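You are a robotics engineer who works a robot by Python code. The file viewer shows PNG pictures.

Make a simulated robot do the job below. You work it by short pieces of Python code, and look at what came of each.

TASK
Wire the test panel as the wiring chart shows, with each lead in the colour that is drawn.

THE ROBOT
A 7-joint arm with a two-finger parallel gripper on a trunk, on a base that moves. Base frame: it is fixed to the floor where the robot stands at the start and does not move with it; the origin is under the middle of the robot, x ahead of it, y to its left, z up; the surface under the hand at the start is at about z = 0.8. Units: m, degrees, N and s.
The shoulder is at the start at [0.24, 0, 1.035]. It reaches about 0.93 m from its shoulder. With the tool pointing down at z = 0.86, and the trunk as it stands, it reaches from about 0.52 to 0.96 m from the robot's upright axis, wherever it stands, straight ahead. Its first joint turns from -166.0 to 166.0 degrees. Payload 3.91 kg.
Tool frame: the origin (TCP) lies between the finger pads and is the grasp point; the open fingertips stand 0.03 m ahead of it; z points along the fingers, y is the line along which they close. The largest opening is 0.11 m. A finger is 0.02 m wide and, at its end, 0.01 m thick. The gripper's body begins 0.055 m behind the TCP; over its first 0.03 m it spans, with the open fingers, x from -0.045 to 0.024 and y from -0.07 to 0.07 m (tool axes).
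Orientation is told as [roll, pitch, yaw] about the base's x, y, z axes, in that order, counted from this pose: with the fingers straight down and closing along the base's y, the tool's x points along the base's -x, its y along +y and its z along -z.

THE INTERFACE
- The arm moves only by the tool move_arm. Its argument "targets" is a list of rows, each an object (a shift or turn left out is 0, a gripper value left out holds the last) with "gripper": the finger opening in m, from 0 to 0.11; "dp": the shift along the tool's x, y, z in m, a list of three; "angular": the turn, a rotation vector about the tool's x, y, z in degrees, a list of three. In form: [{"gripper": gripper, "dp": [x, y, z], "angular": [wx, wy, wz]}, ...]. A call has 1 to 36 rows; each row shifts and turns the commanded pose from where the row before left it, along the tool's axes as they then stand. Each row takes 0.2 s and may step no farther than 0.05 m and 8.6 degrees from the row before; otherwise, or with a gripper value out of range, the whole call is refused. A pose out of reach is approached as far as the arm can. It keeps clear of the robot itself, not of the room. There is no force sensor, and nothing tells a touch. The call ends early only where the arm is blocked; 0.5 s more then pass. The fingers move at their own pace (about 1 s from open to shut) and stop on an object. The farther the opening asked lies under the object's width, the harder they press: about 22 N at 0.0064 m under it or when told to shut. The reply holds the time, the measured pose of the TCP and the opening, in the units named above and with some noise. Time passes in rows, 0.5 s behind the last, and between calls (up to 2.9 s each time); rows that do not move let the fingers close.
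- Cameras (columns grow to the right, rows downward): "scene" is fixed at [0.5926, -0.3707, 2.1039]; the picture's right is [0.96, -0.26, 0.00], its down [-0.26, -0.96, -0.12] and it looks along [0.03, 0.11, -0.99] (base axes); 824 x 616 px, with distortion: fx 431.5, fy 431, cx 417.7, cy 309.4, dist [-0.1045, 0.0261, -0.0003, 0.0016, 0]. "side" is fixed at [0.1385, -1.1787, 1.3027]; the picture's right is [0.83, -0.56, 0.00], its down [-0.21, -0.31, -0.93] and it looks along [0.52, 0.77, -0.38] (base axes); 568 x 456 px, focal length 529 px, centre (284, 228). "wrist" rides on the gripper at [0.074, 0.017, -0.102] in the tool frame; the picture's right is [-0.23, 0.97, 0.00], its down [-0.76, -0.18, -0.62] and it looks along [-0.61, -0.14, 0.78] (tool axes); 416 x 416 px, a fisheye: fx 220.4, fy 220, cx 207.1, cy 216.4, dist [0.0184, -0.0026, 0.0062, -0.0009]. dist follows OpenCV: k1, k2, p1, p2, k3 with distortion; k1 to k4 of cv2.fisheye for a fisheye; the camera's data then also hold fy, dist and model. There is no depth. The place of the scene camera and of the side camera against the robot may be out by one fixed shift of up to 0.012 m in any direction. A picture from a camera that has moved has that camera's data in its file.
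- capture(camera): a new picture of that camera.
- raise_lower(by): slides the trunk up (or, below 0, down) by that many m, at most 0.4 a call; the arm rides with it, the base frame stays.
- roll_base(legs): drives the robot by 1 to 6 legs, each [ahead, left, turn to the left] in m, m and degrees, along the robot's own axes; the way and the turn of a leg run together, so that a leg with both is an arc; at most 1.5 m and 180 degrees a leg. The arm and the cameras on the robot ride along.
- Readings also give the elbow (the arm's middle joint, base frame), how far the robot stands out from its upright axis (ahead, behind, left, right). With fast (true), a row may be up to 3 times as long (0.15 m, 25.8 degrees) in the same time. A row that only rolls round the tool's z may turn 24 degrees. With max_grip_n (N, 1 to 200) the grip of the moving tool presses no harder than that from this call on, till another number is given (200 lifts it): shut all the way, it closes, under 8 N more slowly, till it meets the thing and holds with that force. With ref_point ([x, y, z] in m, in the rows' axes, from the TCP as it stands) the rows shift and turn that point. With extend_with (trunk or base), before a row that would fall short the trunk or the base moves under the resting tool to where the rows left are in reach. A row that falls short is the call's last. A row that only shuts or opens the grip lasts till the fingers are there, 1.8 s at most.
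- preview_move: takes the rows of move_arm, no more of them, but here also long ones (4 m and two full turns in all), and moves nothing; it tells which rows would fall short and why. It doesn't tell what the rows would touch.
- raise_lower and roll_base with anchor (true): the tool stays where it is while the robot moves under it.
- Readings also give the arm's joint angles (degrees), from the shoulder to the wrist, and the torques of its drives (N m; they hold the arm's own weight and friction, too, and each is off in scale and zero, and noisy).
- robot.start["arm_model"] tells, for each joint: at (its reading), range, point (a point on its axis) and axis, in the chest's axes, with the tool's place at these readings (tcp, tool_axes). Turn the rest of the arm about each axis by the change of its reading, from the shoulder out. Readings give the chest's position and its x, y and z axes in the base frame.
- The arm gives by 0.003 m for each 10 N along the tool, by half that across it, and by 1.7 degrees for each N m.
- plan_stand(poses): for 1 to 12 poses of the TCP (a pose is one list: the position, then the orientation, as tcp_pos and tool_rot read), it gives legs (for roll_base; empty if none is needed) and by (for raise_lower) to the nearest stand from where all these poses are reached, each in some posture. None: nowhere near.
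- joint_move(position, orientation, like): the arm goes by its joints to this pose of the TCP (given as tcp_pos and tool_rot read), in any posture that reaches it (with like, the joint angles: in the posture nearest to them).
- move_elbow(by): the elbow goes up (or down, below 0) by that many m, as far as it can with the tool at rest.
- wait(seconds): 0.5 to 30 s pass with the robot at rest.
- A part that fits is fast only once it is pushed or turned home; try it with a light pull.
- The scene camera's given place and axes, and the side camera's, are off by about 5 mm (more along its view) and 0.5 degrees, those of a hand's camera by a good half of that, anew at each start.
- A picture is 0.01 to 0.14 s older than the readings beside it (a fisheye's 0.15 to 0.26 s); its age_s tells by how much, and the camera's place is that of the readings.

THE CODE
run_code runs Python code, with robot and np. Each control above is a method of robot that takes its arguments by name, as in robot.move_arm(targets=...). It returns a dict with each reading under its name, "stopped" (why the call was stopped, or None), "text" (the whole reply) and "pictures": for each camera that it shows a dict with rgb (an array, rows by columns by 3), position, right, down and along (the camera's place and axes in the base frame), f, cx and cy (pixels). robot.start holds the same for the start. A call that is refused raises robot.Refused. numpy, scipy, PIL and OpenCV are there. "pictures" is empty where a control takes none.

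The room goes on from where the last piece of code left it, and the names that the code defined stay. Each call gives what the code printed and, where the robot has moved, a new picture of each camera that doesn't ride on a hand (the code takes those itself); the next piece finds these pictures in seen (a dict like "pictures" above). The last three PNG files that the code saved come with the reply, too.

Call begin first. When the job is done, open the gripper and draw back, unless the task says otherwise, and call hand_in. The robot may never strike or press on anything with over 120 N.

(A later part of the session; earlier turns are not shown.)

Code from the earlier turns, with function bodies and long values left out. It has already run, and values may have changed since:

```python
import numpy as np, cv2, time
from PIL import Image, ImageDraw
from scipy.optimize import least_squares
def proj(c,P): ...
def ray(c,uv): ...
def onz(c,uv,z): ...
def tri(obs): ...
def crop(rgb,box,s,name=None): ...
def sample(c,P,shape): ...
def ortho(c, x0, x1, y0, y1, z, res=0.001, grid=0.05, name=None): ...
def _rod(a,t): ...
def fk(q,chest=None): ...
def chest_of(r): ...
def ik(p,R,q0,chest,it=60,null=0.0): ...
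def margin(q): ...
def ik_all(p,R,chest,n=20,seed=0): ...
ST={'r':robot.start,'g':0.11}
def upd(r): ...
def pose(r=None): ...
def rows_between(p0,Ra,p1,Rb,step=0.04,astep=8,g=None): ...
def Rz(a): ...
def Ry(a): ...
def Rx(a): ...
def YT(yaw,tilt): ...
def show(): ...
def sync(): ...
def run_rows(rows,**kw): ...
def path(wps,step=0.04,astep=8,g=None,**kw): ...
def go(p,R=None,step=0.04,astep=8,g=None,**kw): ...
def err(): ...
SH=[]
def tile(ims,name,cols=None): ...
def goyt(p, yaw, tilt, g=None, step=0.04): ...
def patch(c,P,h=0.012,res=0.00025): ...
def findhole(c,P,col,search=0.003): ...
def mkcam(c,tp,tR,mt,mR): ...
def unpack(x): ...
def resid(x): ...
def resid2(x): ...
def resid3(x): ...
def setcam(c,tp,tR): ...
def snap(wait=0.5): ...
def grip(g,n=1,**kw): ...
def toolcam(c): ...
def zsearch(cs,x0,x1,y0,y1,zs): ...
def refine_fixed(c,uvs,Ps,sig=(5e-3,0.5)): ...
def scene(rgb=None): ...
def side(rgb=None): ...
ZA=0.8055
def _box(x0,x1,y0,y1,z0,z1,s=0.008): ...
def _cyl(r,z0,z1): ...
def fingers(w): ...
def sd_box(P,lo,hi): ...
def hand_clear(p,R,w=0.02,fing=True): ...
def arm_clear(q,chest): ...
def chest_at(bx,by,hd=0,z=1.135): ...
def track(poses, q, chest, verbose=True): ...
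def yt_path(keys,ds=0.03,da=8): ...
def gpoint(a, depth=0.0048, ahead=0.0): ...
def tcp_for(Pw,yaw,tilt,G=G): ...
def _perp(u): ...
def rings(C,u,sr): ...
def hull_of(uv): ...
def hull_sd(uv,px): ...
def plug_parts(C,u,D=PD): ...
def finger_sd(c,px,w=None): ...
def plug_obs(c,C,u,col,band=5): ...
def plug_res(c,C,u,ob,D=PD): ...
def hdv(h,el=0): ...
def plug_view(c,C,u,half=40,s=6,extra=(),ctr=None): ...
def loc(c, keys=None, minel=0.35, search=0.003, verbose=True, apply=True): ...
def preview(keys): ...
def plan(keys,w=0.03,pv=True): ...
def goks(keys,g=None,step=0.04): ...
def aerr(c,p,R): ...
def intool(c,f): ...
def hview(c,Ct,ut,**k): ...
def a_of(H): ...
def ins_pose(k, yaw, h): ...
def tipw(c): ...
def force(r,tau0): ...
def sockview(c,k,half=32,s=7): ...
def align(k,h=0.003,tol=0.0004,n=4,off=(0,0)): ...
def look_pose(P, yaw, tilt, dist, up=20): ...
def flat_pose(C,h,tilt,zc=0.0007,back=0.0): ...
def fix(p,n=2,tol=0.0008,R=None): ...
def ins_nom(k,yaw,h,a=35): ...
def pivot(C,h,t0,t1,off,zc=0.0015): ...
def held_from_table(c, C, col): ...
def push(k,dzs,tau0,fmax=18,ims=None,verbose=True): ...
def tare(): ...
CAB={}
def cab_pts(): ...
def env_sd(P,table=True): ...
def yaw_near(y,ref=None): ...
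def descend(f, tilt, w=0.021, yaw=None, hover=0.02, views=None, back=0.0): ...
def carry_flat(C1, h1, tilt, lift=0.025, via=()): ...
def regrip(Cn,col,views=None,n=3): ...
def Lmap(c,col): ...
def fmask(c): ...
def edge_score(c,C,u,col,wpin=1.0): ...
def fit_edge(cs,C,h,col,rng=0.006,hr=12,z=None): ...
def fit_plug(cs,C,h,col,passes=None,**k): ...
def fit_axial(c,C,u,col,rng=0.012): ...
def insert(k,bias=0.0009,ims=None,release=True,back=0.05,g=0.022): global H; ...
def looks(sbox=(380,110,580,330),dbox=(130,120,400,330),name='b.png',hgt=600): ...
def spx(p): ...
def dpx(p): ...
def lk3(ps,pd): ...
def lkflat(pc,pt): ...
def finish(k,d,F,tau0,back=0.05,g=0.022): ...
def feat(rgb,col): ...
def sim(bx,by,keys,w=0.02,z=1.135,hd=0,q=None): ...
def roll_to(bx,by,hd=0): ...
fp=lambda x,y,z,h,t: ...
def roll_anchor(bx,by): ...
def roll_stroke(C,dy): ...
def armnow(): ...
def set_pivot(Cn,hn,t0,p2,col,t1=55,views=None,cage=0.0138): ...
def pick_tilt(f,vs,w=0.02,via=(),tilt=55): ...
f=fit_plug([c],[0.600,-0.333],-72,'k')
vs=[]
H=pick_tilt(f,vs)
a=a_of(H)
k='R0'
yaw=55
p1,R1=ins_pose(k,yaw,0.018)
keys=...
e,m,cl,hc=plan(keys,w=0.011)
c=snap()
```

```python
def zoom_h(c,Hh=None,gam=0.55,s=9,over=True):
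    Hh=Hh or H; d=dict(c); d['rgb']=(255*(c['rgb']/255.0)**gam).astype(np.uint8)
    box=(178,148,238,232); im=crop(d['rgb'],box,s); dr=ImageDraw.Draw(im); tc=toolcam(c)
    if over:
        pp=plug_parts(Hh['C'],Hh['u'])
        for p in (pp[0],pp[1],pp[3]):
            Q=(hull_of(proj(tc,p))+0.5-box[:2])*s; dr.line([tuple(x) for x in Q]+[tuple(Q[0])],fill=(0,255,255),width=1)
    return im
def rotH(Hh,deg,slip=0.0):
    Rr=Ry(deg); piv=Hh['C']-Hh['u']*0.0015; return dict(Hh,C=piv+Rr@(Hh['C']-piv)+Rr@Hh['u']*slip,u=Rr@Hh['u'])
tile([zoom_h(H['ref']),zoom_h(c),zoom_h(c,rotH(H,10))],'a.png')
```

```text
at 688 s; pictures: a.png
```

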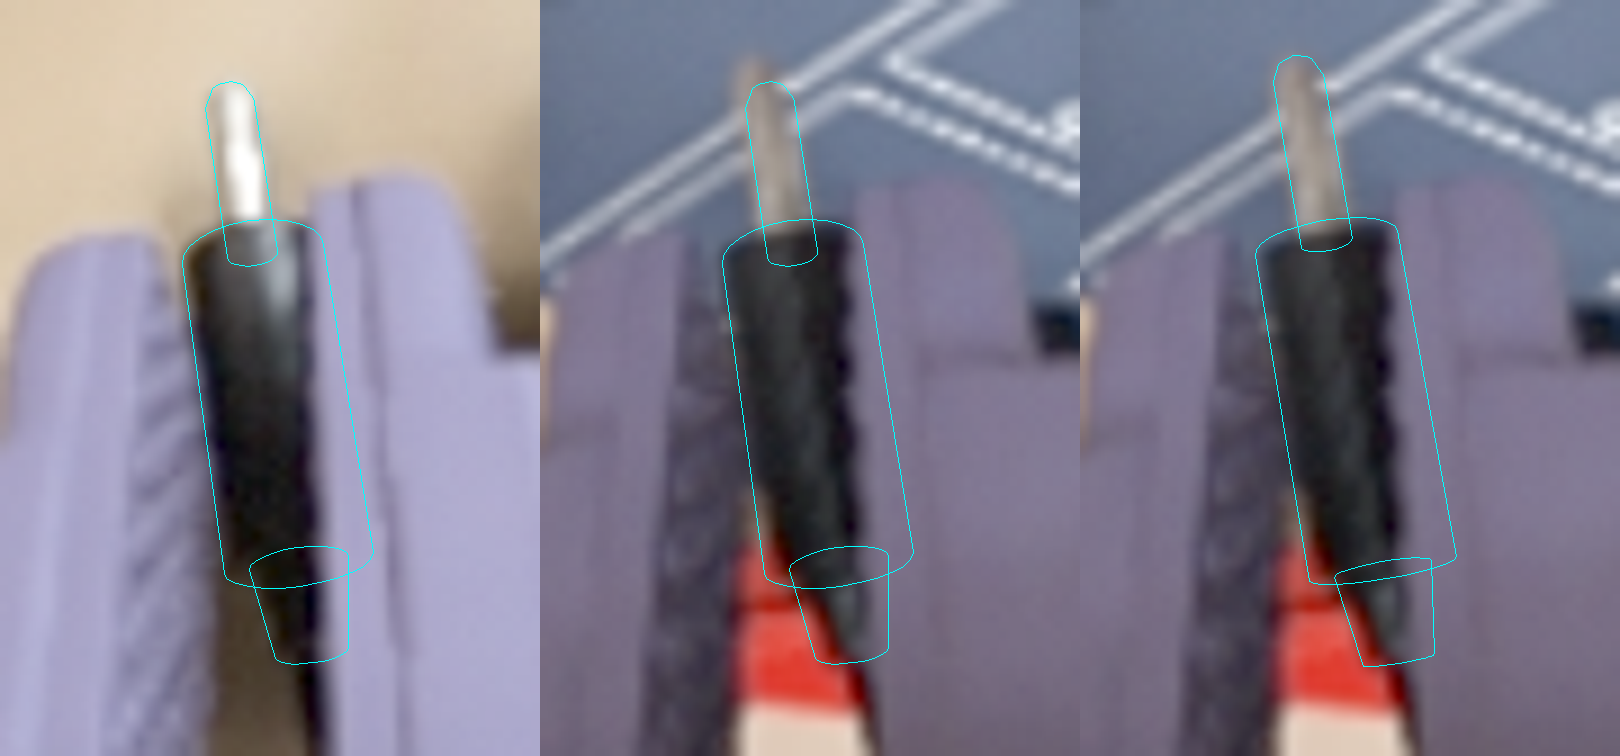

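```python
keys=[([0.74,-0.36,0.96],55,-35),([0.72,-0.36,0.96],-5,-35)]; e,m,cl,hc=plan(keys,w=0.011); assert e<0.002
goks(keys,step=0.015); c=snap(); d=side(); print(c['w'])
acc=np.mean([side()['rgb'].astype(float) for i in range(4)],0); d['rgb']=acc.astype(np.uint8)
def side_over(d,c,Hs,half=24,s=14):
    ims=[]
    for Hh in Hs: ims.append(plug_view(d,c['P']+c['R']@Hh['C'],c['R']@Hh['u'],half=half,s=s,ctr=c['P']+c['R']@H['C']))
    return ims
tile(side_over(d,c,[rotH(H,22)])+[zoom_h(c,rotH(H,22),s=8),zoom_h(c,rotH(H,32),s=8)],'a.png')
```

```text
ik 0.0 (np.float64(17.4), 6) (0.131, 'chart') {'body': (0.05, 'chart'), 'neck': (0.092, 'chart'), 'cam': (0.12, 'chart'), 'fing': (0.053, 'posts')}
every row is in reach
0.0107
at 691 s; pictures: scene, side
```

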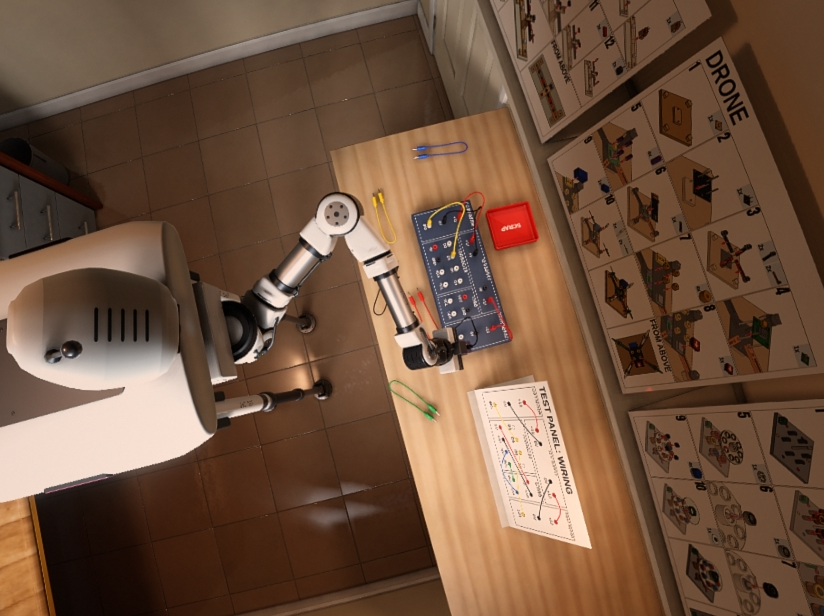

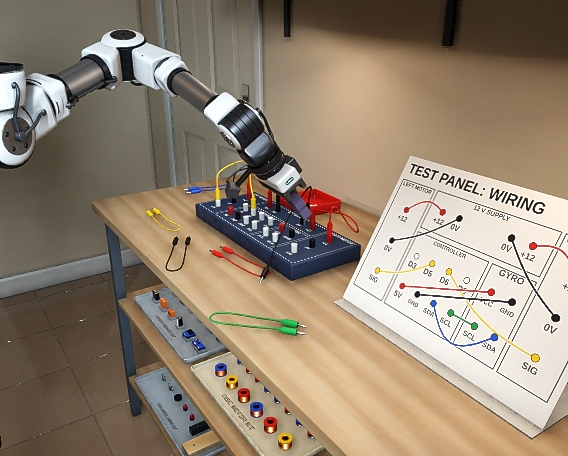

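View /workdir/runs/start0/a.png

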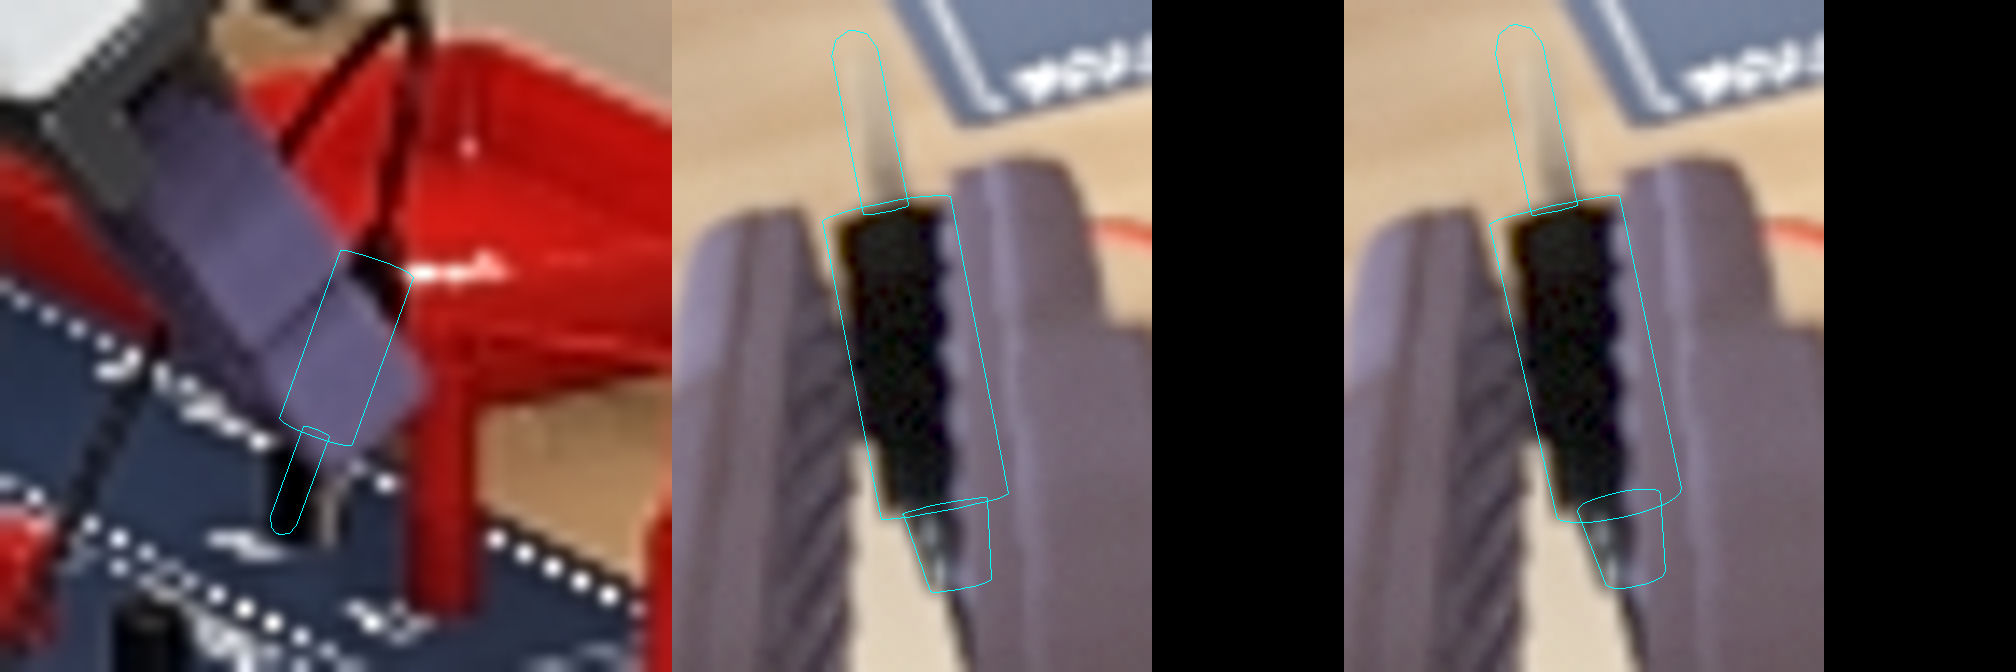

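```python
m=proj(d,c['P']+c['R']@H['C'])[0]; o=np.array([int(m[0])-24,int(m[1])-24]); sp=lambda x,y: o+np.array([x,y])/14-0.5
W=lambda v: c['P']+c['R']@np.array(v)
fc=proj(d,[W([-0.01,-0.0145,0.03]),W([0.01,-0.0145,0.03])]); doff=np.mean([sp(428,390)-fc[0],sp(347,472)-fc[1]],0); print(sp(428,390)-fc[0],sp(347,472)-fc[1])
tc=toolcam(c); nrm=np.array([H['u'][2],0,-H['u'][0]])
def mk(x): return dict(H,C=H['C']+H['u']*x[1]*1e-3+nrm*x[2]*1e-3,u=Ry(x[0])@H['u'])
def rs(x):
    h_=mk(x); tip=h_['C']+h_['u']*0.029; r1=proj(tc,tip)[0]-[201.05,154.0]
    rr=proj(tc,rings(h_['C'],h_['u'],[(-0.013,0.0056)])); r2=rr[rr[:,0].argmin()]-[204.1,212.25]
    r3=proj(d,[W(tip),W(h_['C']-h_['u']*0.02)])+doff-[sp(322,544),sp(385,232)]
    return np.r_[r1/0.5,r2[1]/0.6,r3[:,0]/0.5,r3[:,1]/1.0,x[1]/2,x[2]/1.5]
s=least_squares(rs,[12,0,0],diff_step=None); print(s.x,s.fun.round(1)); H=mk(s.x)
a=a_of(H); p1,R1=ins_pose(k,55,0.012); print(a)
keys=[([0.74,-0.36,0.95],55,-a),(p1,55,-a)]; e,m,cl,hc=plan(keys+[(ins_pose(k,55,-0.016)[0],55,-a)],w=0.011); assert e<0.002 and hc['cam'][0]>0.015
goks(keys,step=0.015); c=snap(); loc(c)
tile([zoom_h(c,s=6),sockview(c,k,half=36,s=7)],'a1.png')
```

```text
[-0.4239  1.1036] [0.8812 0.254 ]
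[11.4428  0.1776 -0.6991] [ 0.7 -0.2  0.1 -0.4 -0.2  0.2 -0.4  0.1 -0.5]
46.51222434340277
ik 0.0 (np.float64(13.6), 6) (0.091, 'chart') {'body': (0.029, 'chart'), 'neck': (0.052, 'chart'), 'cam': (0.067, 'chart'), 'fing': (0.002, 'posts')}
every row is in reach
loc 2 [ 0.83 -0.29 -1.2  -0.01 -0.02 -0.03] rms px 0.08
at 695 s; pictures: scene, side, a1.png
```

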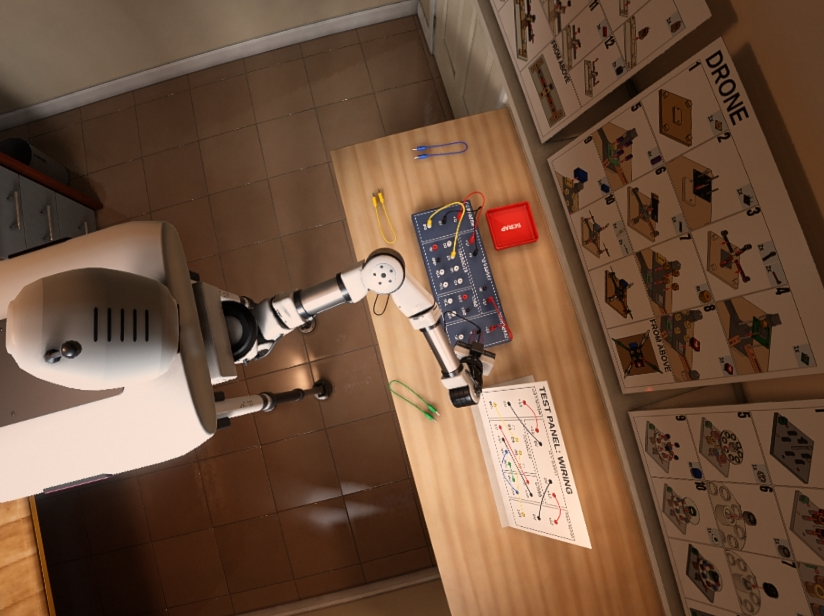

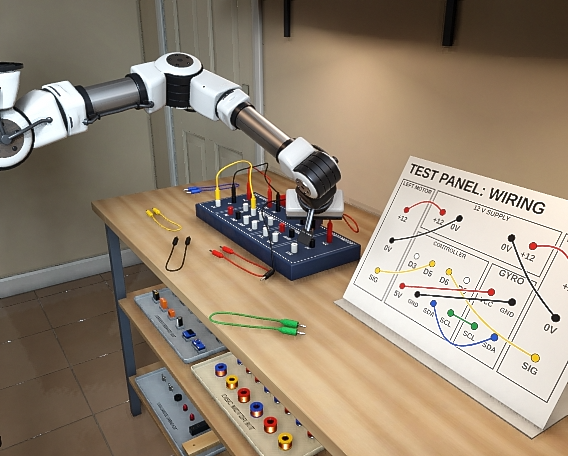

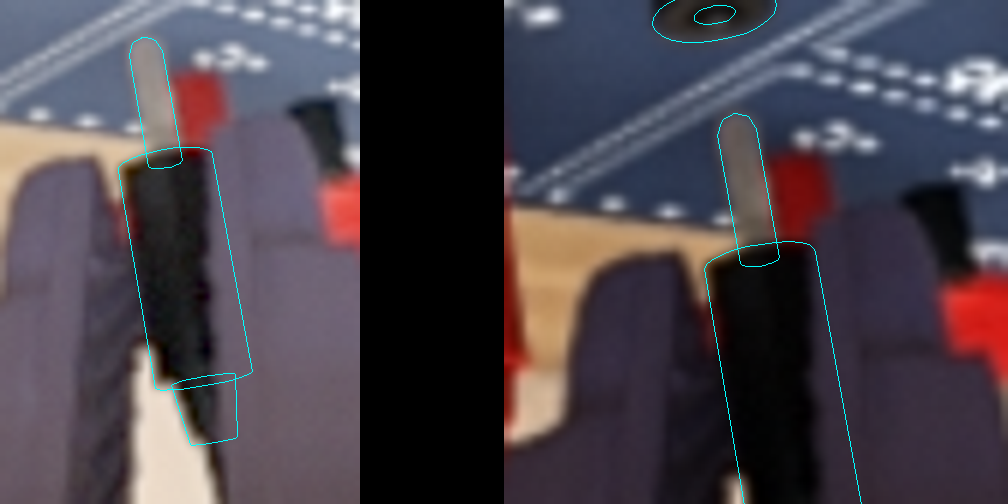

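```python
_loc0=loc
def loc(c,**k):
    k.setdefault('minel',0.25); return _loc0(c,**k)
ims=[]; ok=insert(k,bias=0.0,ims=ims,g=0.022)
if ok: goyt(ST['cp']+[-0.07,-0.03,0.06],45,-20); c=snap(); ims.append(crop(c['rgb'],(40,0,376,336),380/336)); looks((360,230,560,450),(170,130,470,360))
tile(ims,'a.png')
```

```text
tip err [-0.33  1.25 -1.04] axis [-0.     0.002 -1.   ]
tip err [-0.7   0.87 -0.83] axis [-0.     0.003 -1.   ]
tip err [-0.72  0.45 -1.08] axis [-0.     0.003 -1.   ]
  tip [ 0.6  0.7 -2.5] F [0.7 1.  0.5]
  tip [ 0.5  0.6 -5. ] F [0.6 2.  3.5]
  tip [  0.7  -0.2 -10.5] F [ 2.7 -0.3  6. ]
  tip [ -0.2  -0.1 -10.7] F [2.8 1.6 9.5]
  tip [  0.7  -0.3 -14.4] F [2.9 1.9 9.3]
  tip [  0.6   0.9 -16.1] F [2.4 0.2 9.4]
  tip [  0.9   0.5 -15.5] F [ 2.2  0.2 14.2]
  tip [  1.    0.1 -15.2] F [-0.3  0.9 18.5]
pull test: moved -1.1 mm at -1.5 N CHECK
at 719 s; pictures: scene, side, b.png, a.png
```

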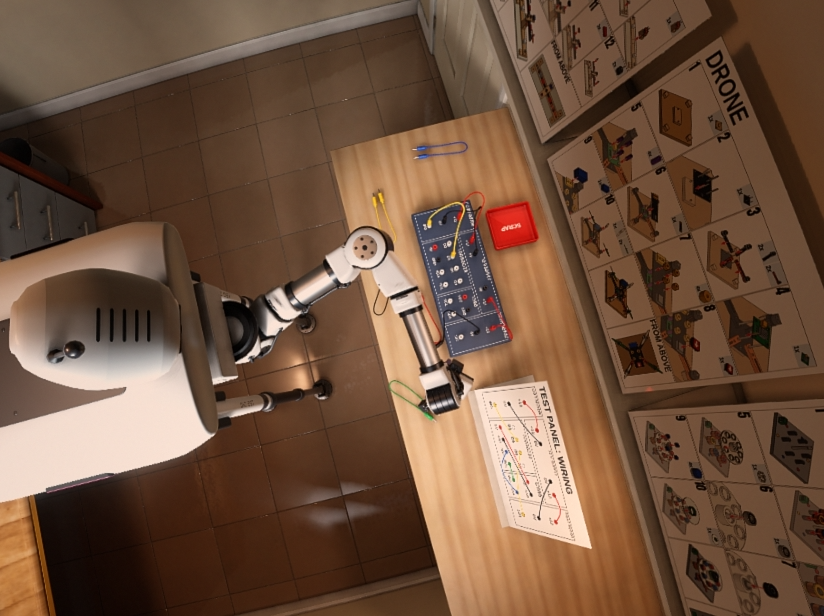

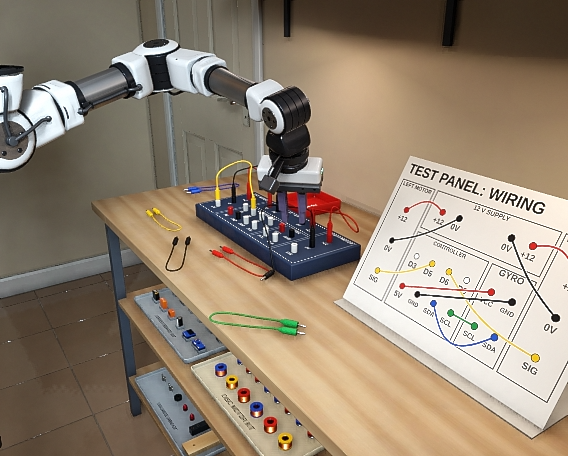

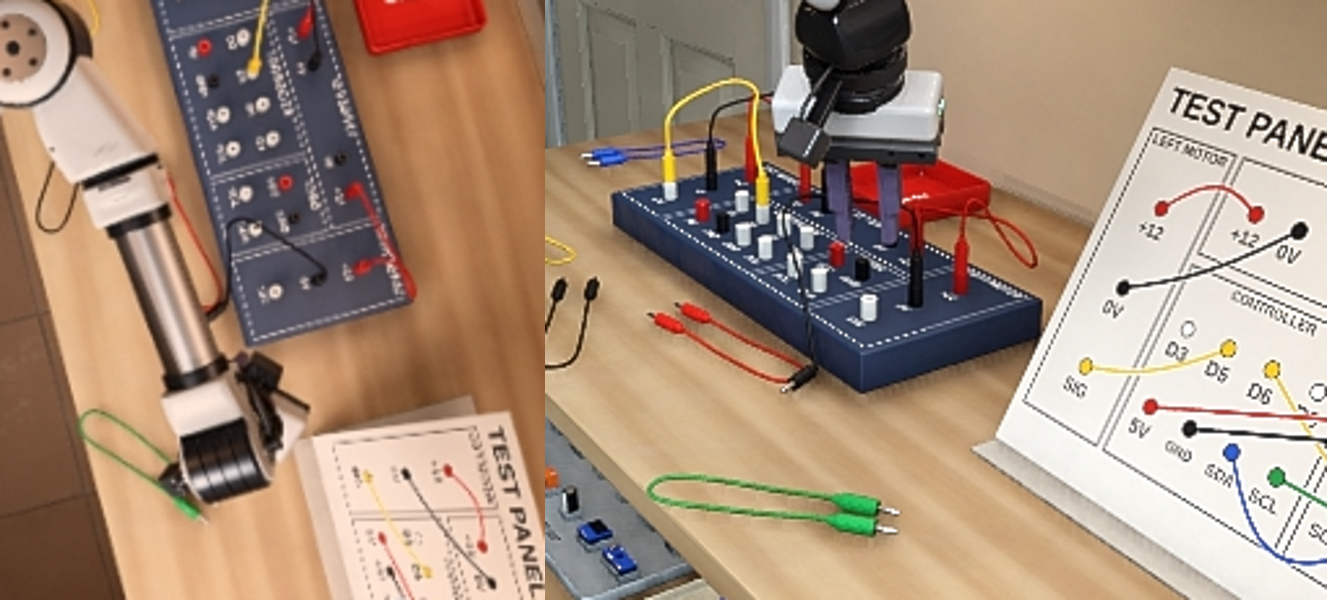

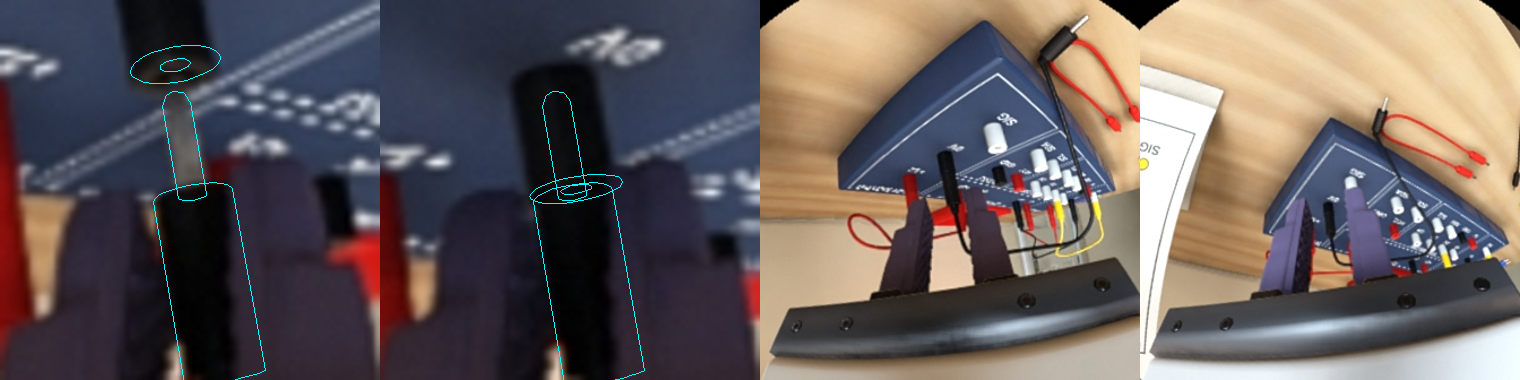

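```python
ap=lk3((238,220),(783,208)); print(ap)
CAB['k2']=[[0.7835,-0.328,0.89],[0.77,-0.31,0.93],ap,[0.69,-0.27,0.87],[0.672,-0.325,0.81]]
keys=[([0.60,-0.38,0.95],25,-10),([0.61,-0.35,0.875],25,-15)]; e,m,cl,hc=plan(keys); assert e<0.002
goks(keys,g=0.03); c=snap(); f=fit_plug([c],[0.652,-0.333],205,'k',rng=0.012,hr=30); print(f)
tile([plug_view(c,f['C'],f['u']),crop(c['rgb'],(40,0,376,336),480/336)],'a1.png')
```

```text
[ 0.7087 -0.2467  0.9153]
ik 0.0 (np.float64(20.1), 4) (0.182, 'cable') {'body': (0.1, 'cable'), 'neck': (0.146, 'cable'), 'cam': (0.137, 'table'), 'fing': (0.056, 'panel')}
every row is in reach
{'C': array([ 0.6683, -0.3317,  0.8055]), 'h': 204.92889214763483, 'u': array([-0.9068, -0.4215,  0.    ]), 'rms': -0.7117036381363868, 'col': 'k'}
at 721 s; pictures: scene, side, a1.png
```

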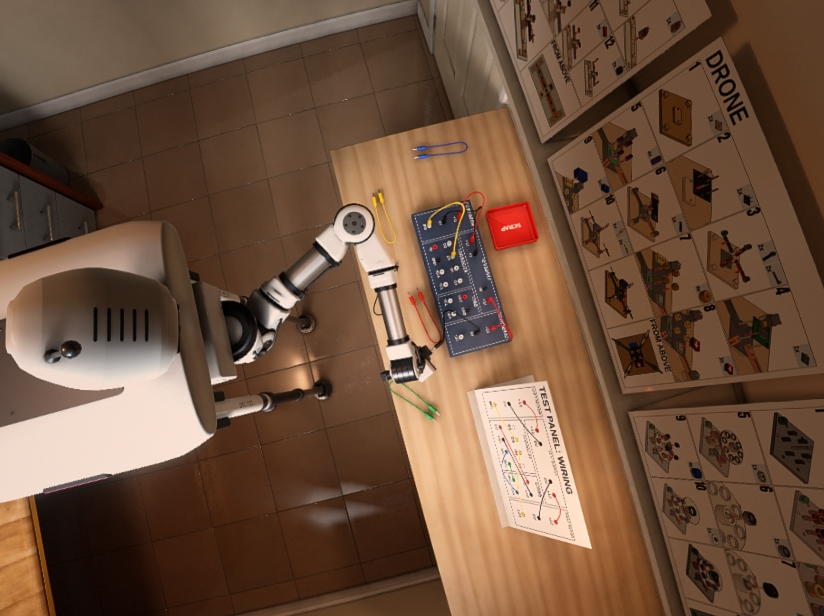

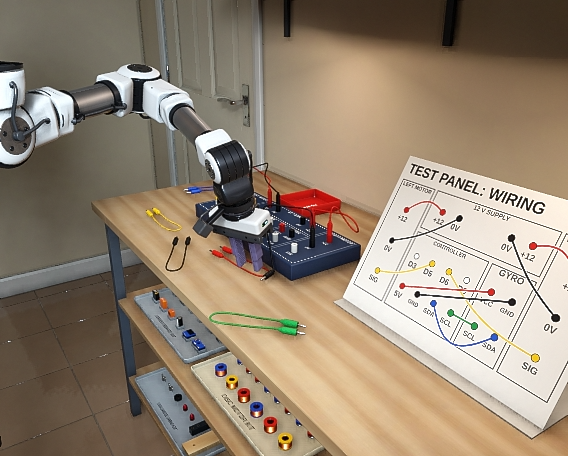

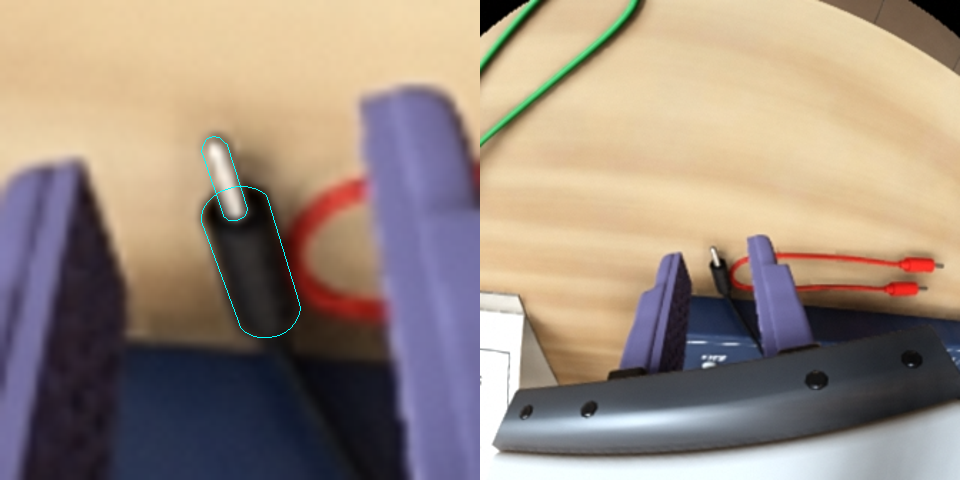

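```python
h=f['h']-360; p,R=flat_pose(f['C'],h,-12,zc=0.0042,back=-0.003); print(hand_clear(p,R,0.021))
go(p+hdv(h)*0.01+[0,0,0.015],R,step=0.015,g=0.021); ST['yt']=(h+180,-12); c=snap(); off=ST['cp']-c['P']; go(p+off+[0,0,0.004],R,step=0.008); c=snap(); go(ST['cp']+p-c['P'],step=0.005); c=snap(); print(c['P']-p); vs=[plug_view(c,f['C'],f['u'])]
sh=np.array([-0.003,-0.028,0]); go(ST['cp']+sh,step=0.006); c=snap(); vs.append(plug_view(c,f['C']+sh*0.85,f['u']))
p,R=flat_pose(f['C']+sh*0.9,h,-12,zc=0.0007,back=-0.003); go(ST['cp']+[0,0,p[2]-c['P'][2]]); grip(0.0); c=snap(); print(c['w'])
yv=c['R'][:,1]; Cg=f['C']+sh; Cg=Cg-yv*((Cg-c['P'])@yv); s_,q_=fit_axial(c,Cg,hdv(h),'k'); print(s_,q_); vs.append(plug_view(c,Cg+hdv(h)*s_,hdv(h))); tile(vs,'a.png')
```

```text
{'body': (0.03, 'cable'), 'neck': (0.077, 'cable'), 'cam': (0.103, 'table'), 'fing': (0.001, 'cable')}
[ 0.0009  0.0001 -0.0001]
0.0127
-0.0037999999999999787 0.09078641175788925
at 729 s; pictures: scene, side, a.png
```

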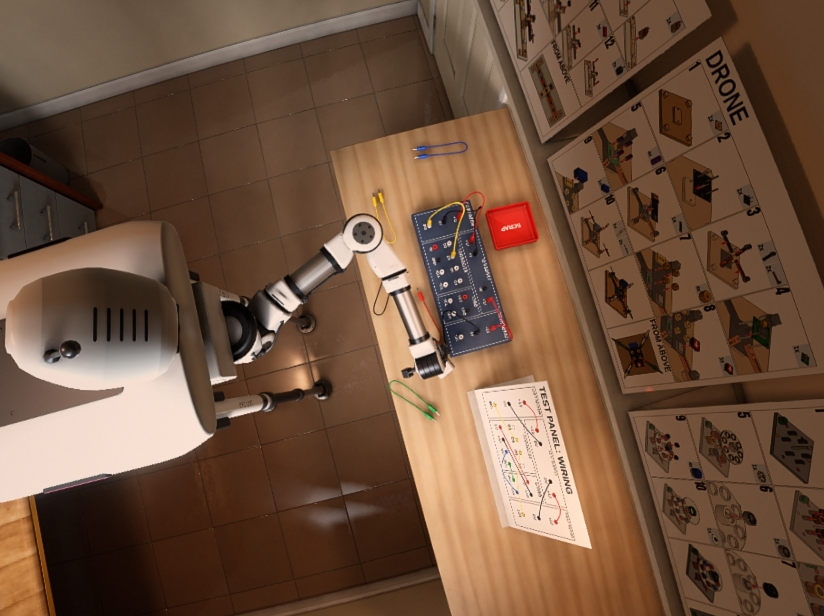

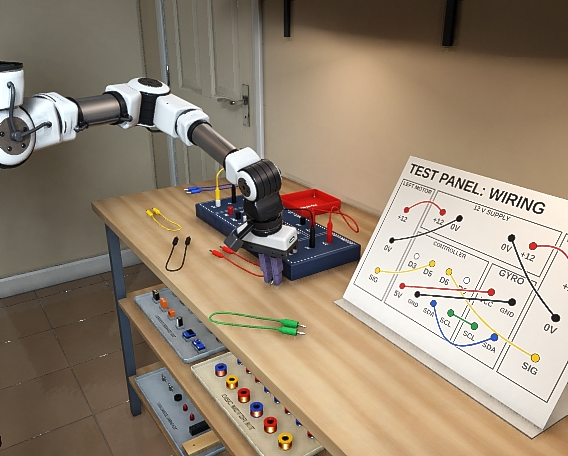

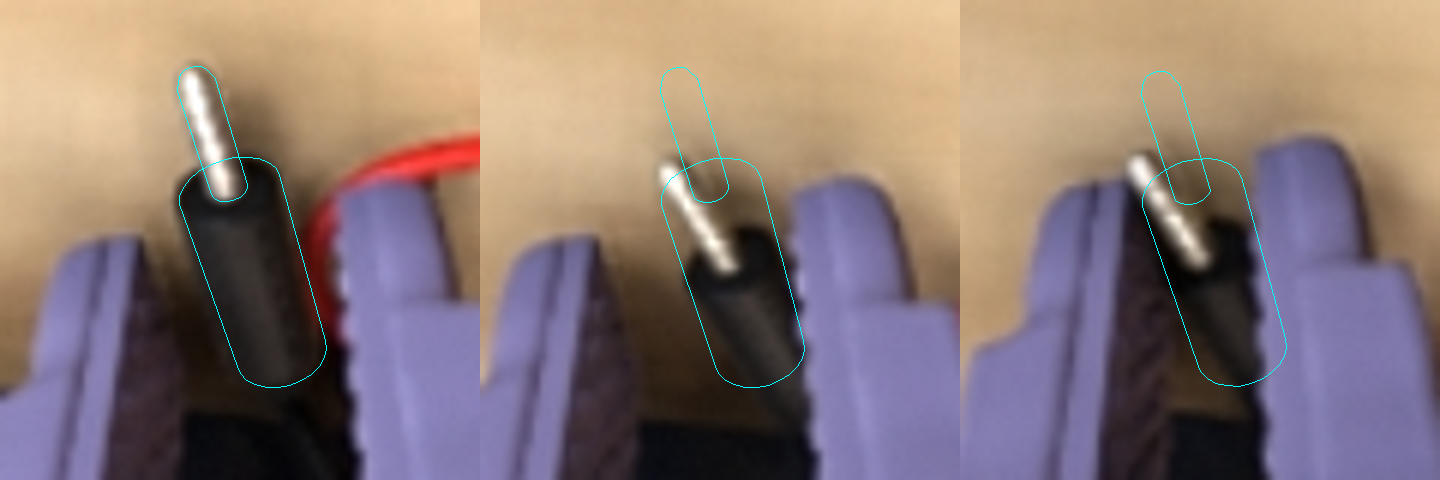

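```python
del CAB['k2']
go(ST['cp']+[-0.022,-0.015,0.001],step=0.006); c=snap(); print(c['w']); vs=[crop(c['rgb'],(150,130,270,250),4)]
grip(0.024); go(ST['cp']+[0,0,0.0],step=0.006); c=snap(); vs.append(crop(c['rgb'],(150,130,270,250),4))
Cg=c['P']+c['R']@[0,0,0.026]-hdv(h)*0.012; Cg[2]=ZA
f=fit_plug([c],Cg,h+12,'k',rng=0.008,hr=24); print(f,Cg); vs.append(plug_view(c,f['C'],f['u'])); tile(vs,'a1.png')
```

```text
0.011
{'C': array([ 0.6571, -0.368 ,  0.8055]), 'h': -151.65091100411567, 'u': array([-0.8801, -0.4748,  0.    ]), 'rms': -0.873488895893097, 'col': 'k'} [ 0.6543 -0.3698  0.8055]
at 733 s; pictures: scene, side, a1.png
```

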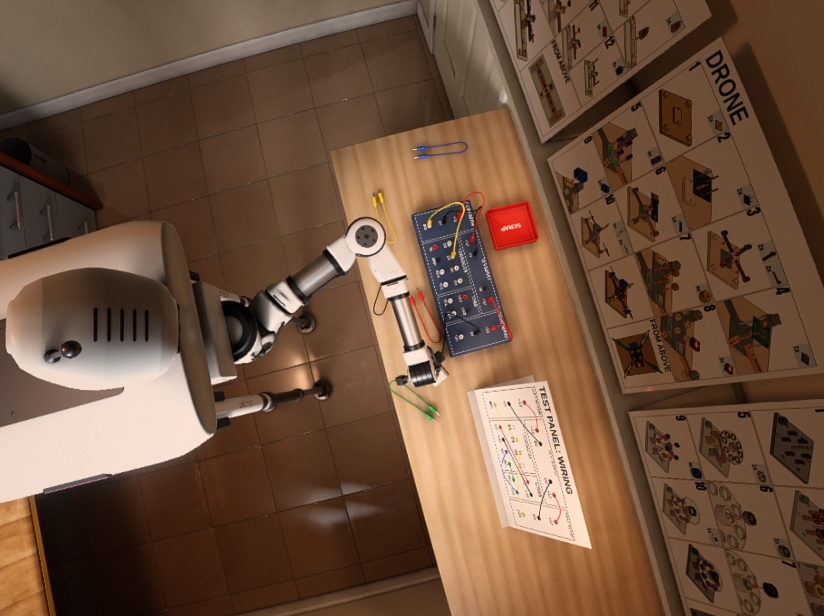

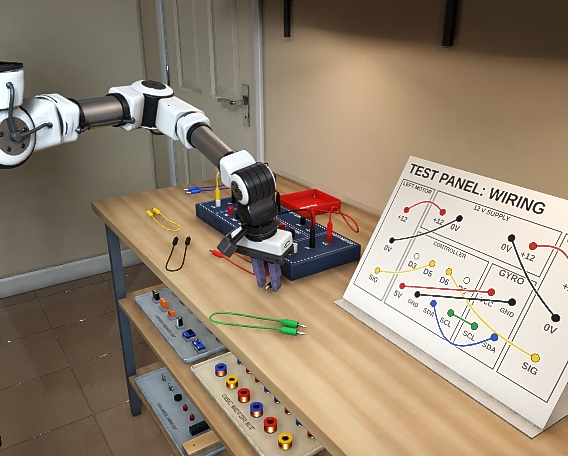

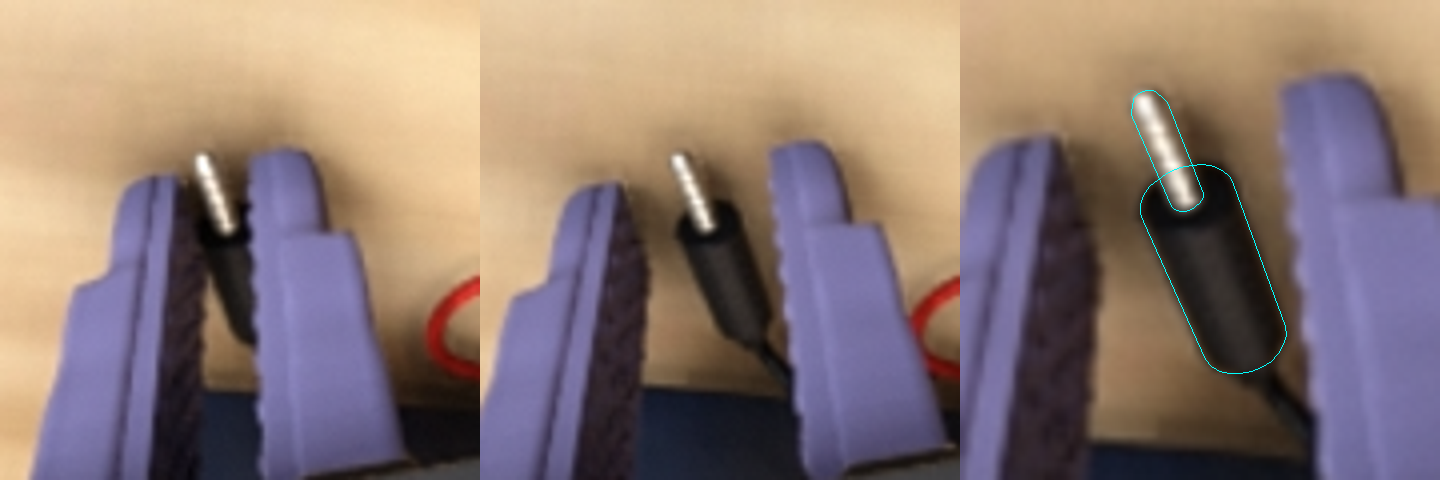

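```python
off=ST['cp']-c['P']; p,R=flat_pose(f['C'],f['h'],-12); go(p+off,R,step=0.005); ST['yt']=(f['h']+180,-12); grip(0.0); print(ST['r']['width']); assert ST['r']['width']>0.009
Cn=np.array([0.662,-0.405,ZA]); hn=-52
keys,p2=carry_flat(Cn,hn,-12,lift=0.012); e,m,cl,hc=plan(keys+[(flat_pose(Cn,hn,55)[0],hn+180,55)],w=0.011); assert e<0.002 and min(v[0] for v in hc.values())>0.012
goks(keys,step=0.01); vs=[]
H=set_pivot(Cn,hn,-12,p2,'k',views=vs); c=SH[-1]; show()
tile([v.resize((380,380)) for v in vs+[crop(c['rgb'],(40,0,376,336),480/336)]],'a.png'); looks((360,230,560,450),(170,130,470,360))
```

```text
0.0106
ik 0.0 (np.float64(19.6), 4) (0.053, 'table') {'body': (0.02, 'panel'), 'neck': (0.053, 'table'), 'cam': (0.054, 'chart'), 'fing': (0.013, 'panel')}
every row is in reach
arm (0.131, 'panel') [0.4644, 0.0375, 1.0148]
arm (0.082, 'table')
axial 6.8 q 0.56 Ct [-0.0025 -0.      0.0322] depth 4.9 ahead 6.1
w 0.0108
axial -0.2 q 0.48 Ct [-0.0047  0.      0.0285] depth 5.2 ahead 1.9
w 0.0108
t 751.4 p [ 0.6553 -0.3925  0.8258] rot [-0.1, 54.7, 127.9] w 0.0108 q [-63.3, 61.6, 111.0, 126.5, 145.0, 39.9, -25.0] elb [0.3908, 0.0616, 0.9536] chest [0.1212, -0.2033, 1.1352]
at 751 s; pictures: scene, side, a.png, b.png
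```

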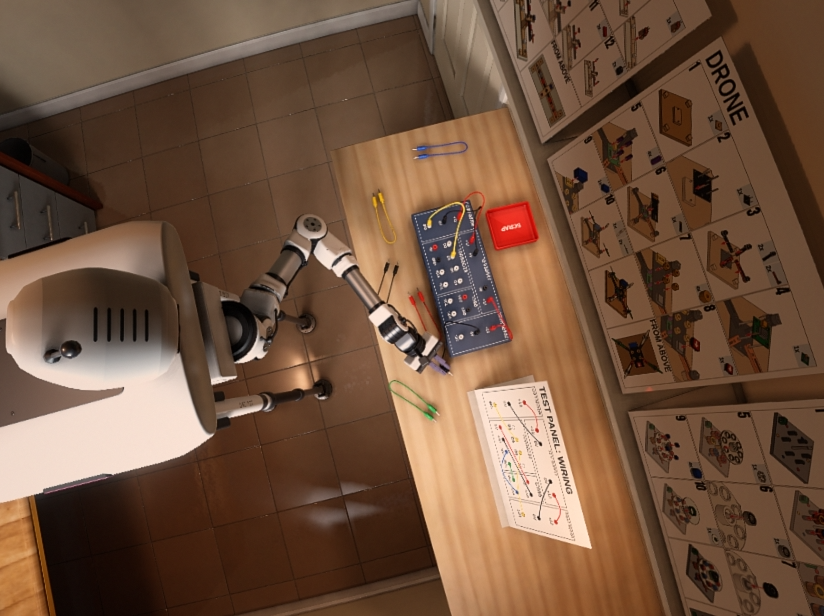

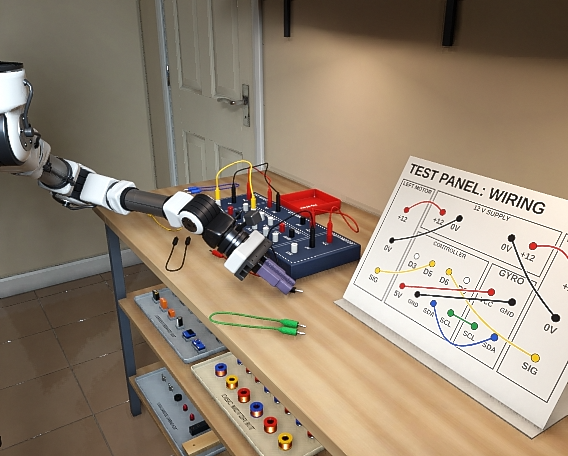

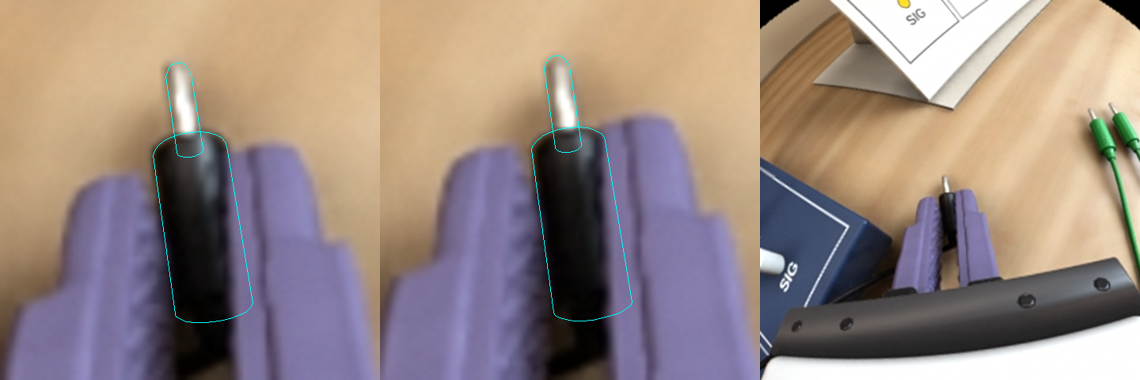

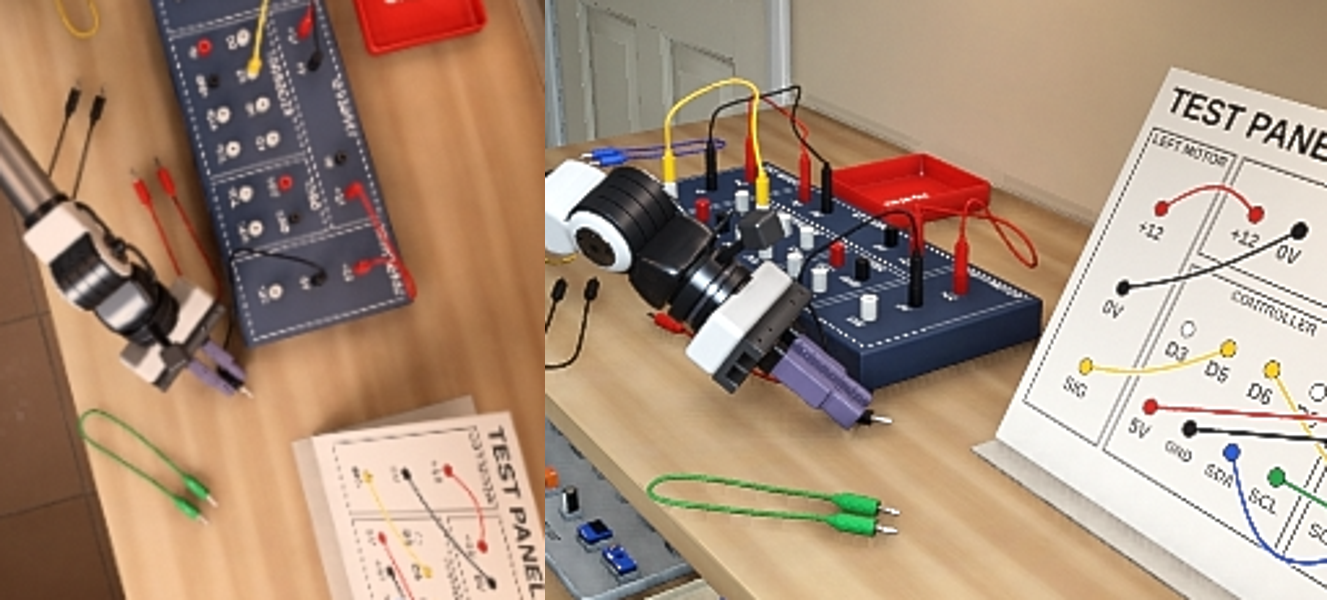

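```python
a=a_of(H); k='S0R'; yaw=-5; p1,R1=ins_pose(k,yaw,0.018)
keys=[(ST['cp']+[-0.005,0,0.06],125,48),([0.66,-0.34,0.97],85,10),([0.73,-0.23,1.0],30,-20),([0.87,-0.20,0.99],-5,-35),(p1,yaw,-a)]
e,m,cl,hc=plan(keys,w=0.011); assert e<0.002 and min(v[0] for v in hc.values())>0.012
goks(keys,step=0.015); c=snap(); loc(c); show()
tile([sockview(c,k,half=40,s=5),crop(c['rgb'],(40,0,376,336),400/336)],'a.png'); looks((360,230,560,450),(170,130,470,360))
```

```text
ik 0.0 (np.float64(16.5), 4) (0.075, 'table') {'body': (0.024, 'panel'), 'neck': (0.076, 'table'), 'cam': (0.092, 'posts'), 'fing': (0.021, 'posts')}
every row is in reach
loc 5 [-1.04 -0.23 -0.    0.01 -0.01 -0.01] rms px 0.11
t 761.6 p [ 0.8268 -0.2056  0.9255] rot [0.0, -35.0, -4.9] w 0.0108 q [-52.3, 97.5, 101.4, 106.0, 116.3, 55.6, 120.1] elb [0.4648, 0.0606, 1.174] chest [0.1204, -0.2036, 1.133]
at 762 s; pictures: scene, side, a.png, b.png
```

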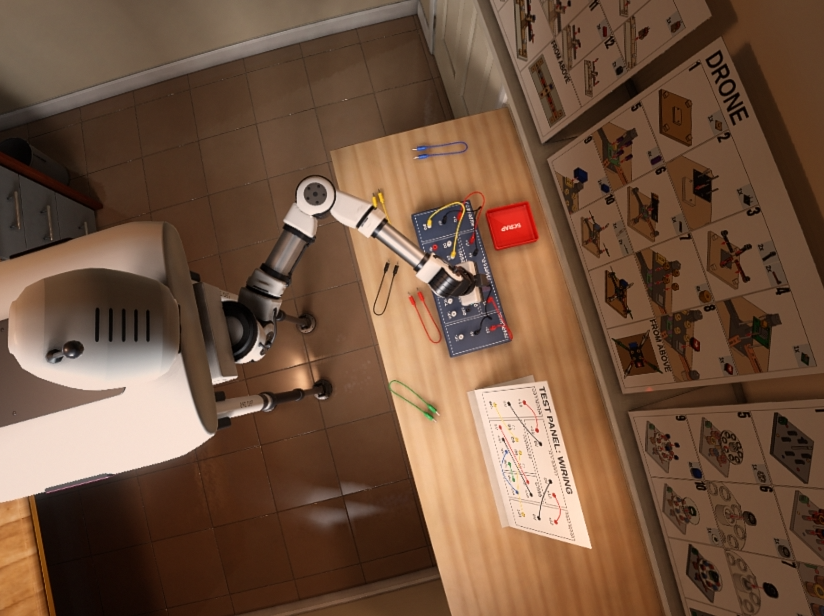

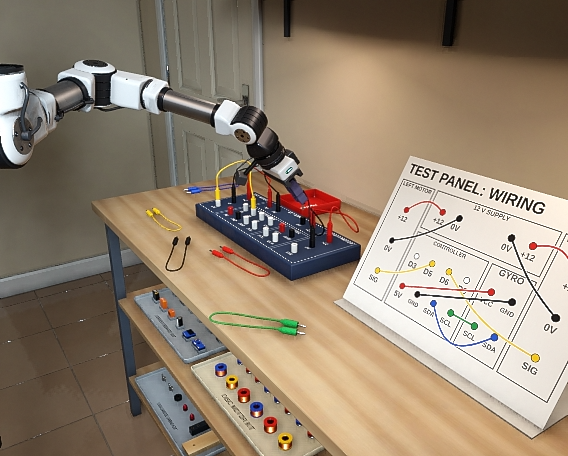

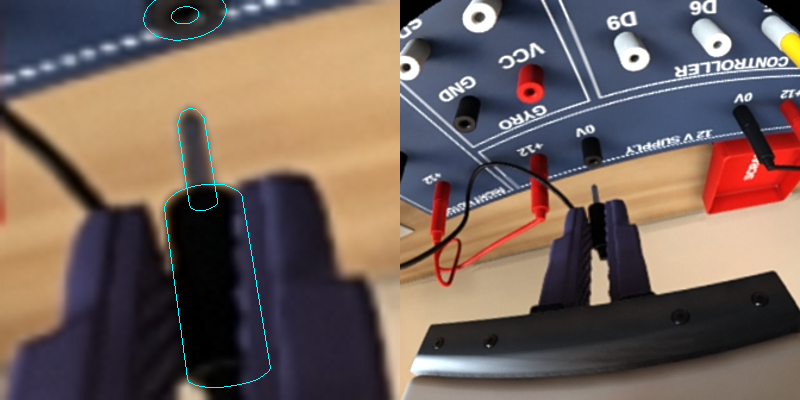

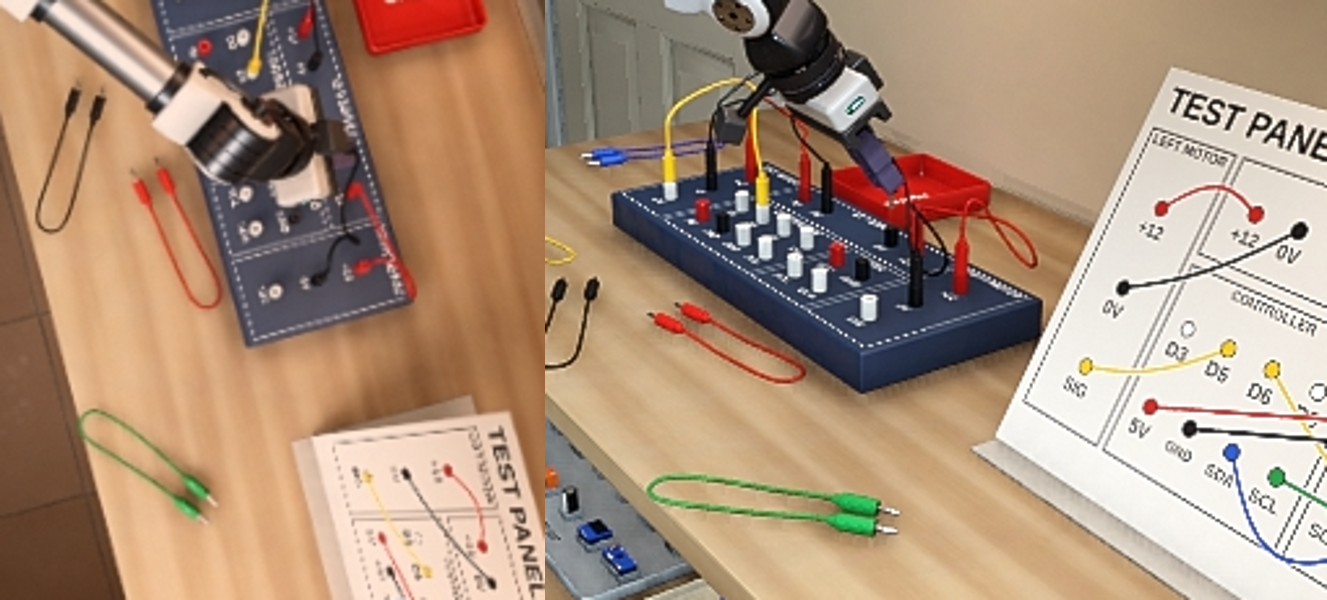

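```python
ims=[]; ok=insert(k,ims=ims,g=0.02)
if ok: goyt(ST['cp']+[-0.12,0.0,0.06],10,-10); c=snap(); ims.append(crop(c['rgb'],(40,0,376,336),380/336)); goyt([0.56,-0.12,1.0],90,0,g=0.05); looks((350,180,550,400),(170,130,470,360))
tile(ims,'a.png')
```

```text
tip err [-0.06 -0.01 -2.18] axis [ 0.003 -0.002 -1.   ]
tip err [-0.08 -0.05  0.29] axis [ 0.001 -0.003 -1.   ]
  tip [ 0.4  0.3 -3.1] F [ 0.5 -0.1 -0.7]
  tip [ 0.6  0.3 -5.4] F [0.8 0.3 2.7]
  tip [  0.5   0.3 -10.7] F [0.3 0.4 6.2]
  tip [  0.7   0.4 -11.7] F [-0.3  0.8  9.9]
  tip [  0.7   0.3 -15.6] F [0.1 0.9 9. ]
  tip [  0.7   0.4 -16.6] F [0.5 0.7 9. ]
  tip [  0.7   0.3 -16.7] F [-0.8 -0.4 13. ]
  tip [  0.8   0.3 -16.7] F [-0.9 -0.1 16.5]
pull test: moved 0.0 mm at -3.0 N OK
at 786 s; pictures: scene, side, b.png, a.png
```

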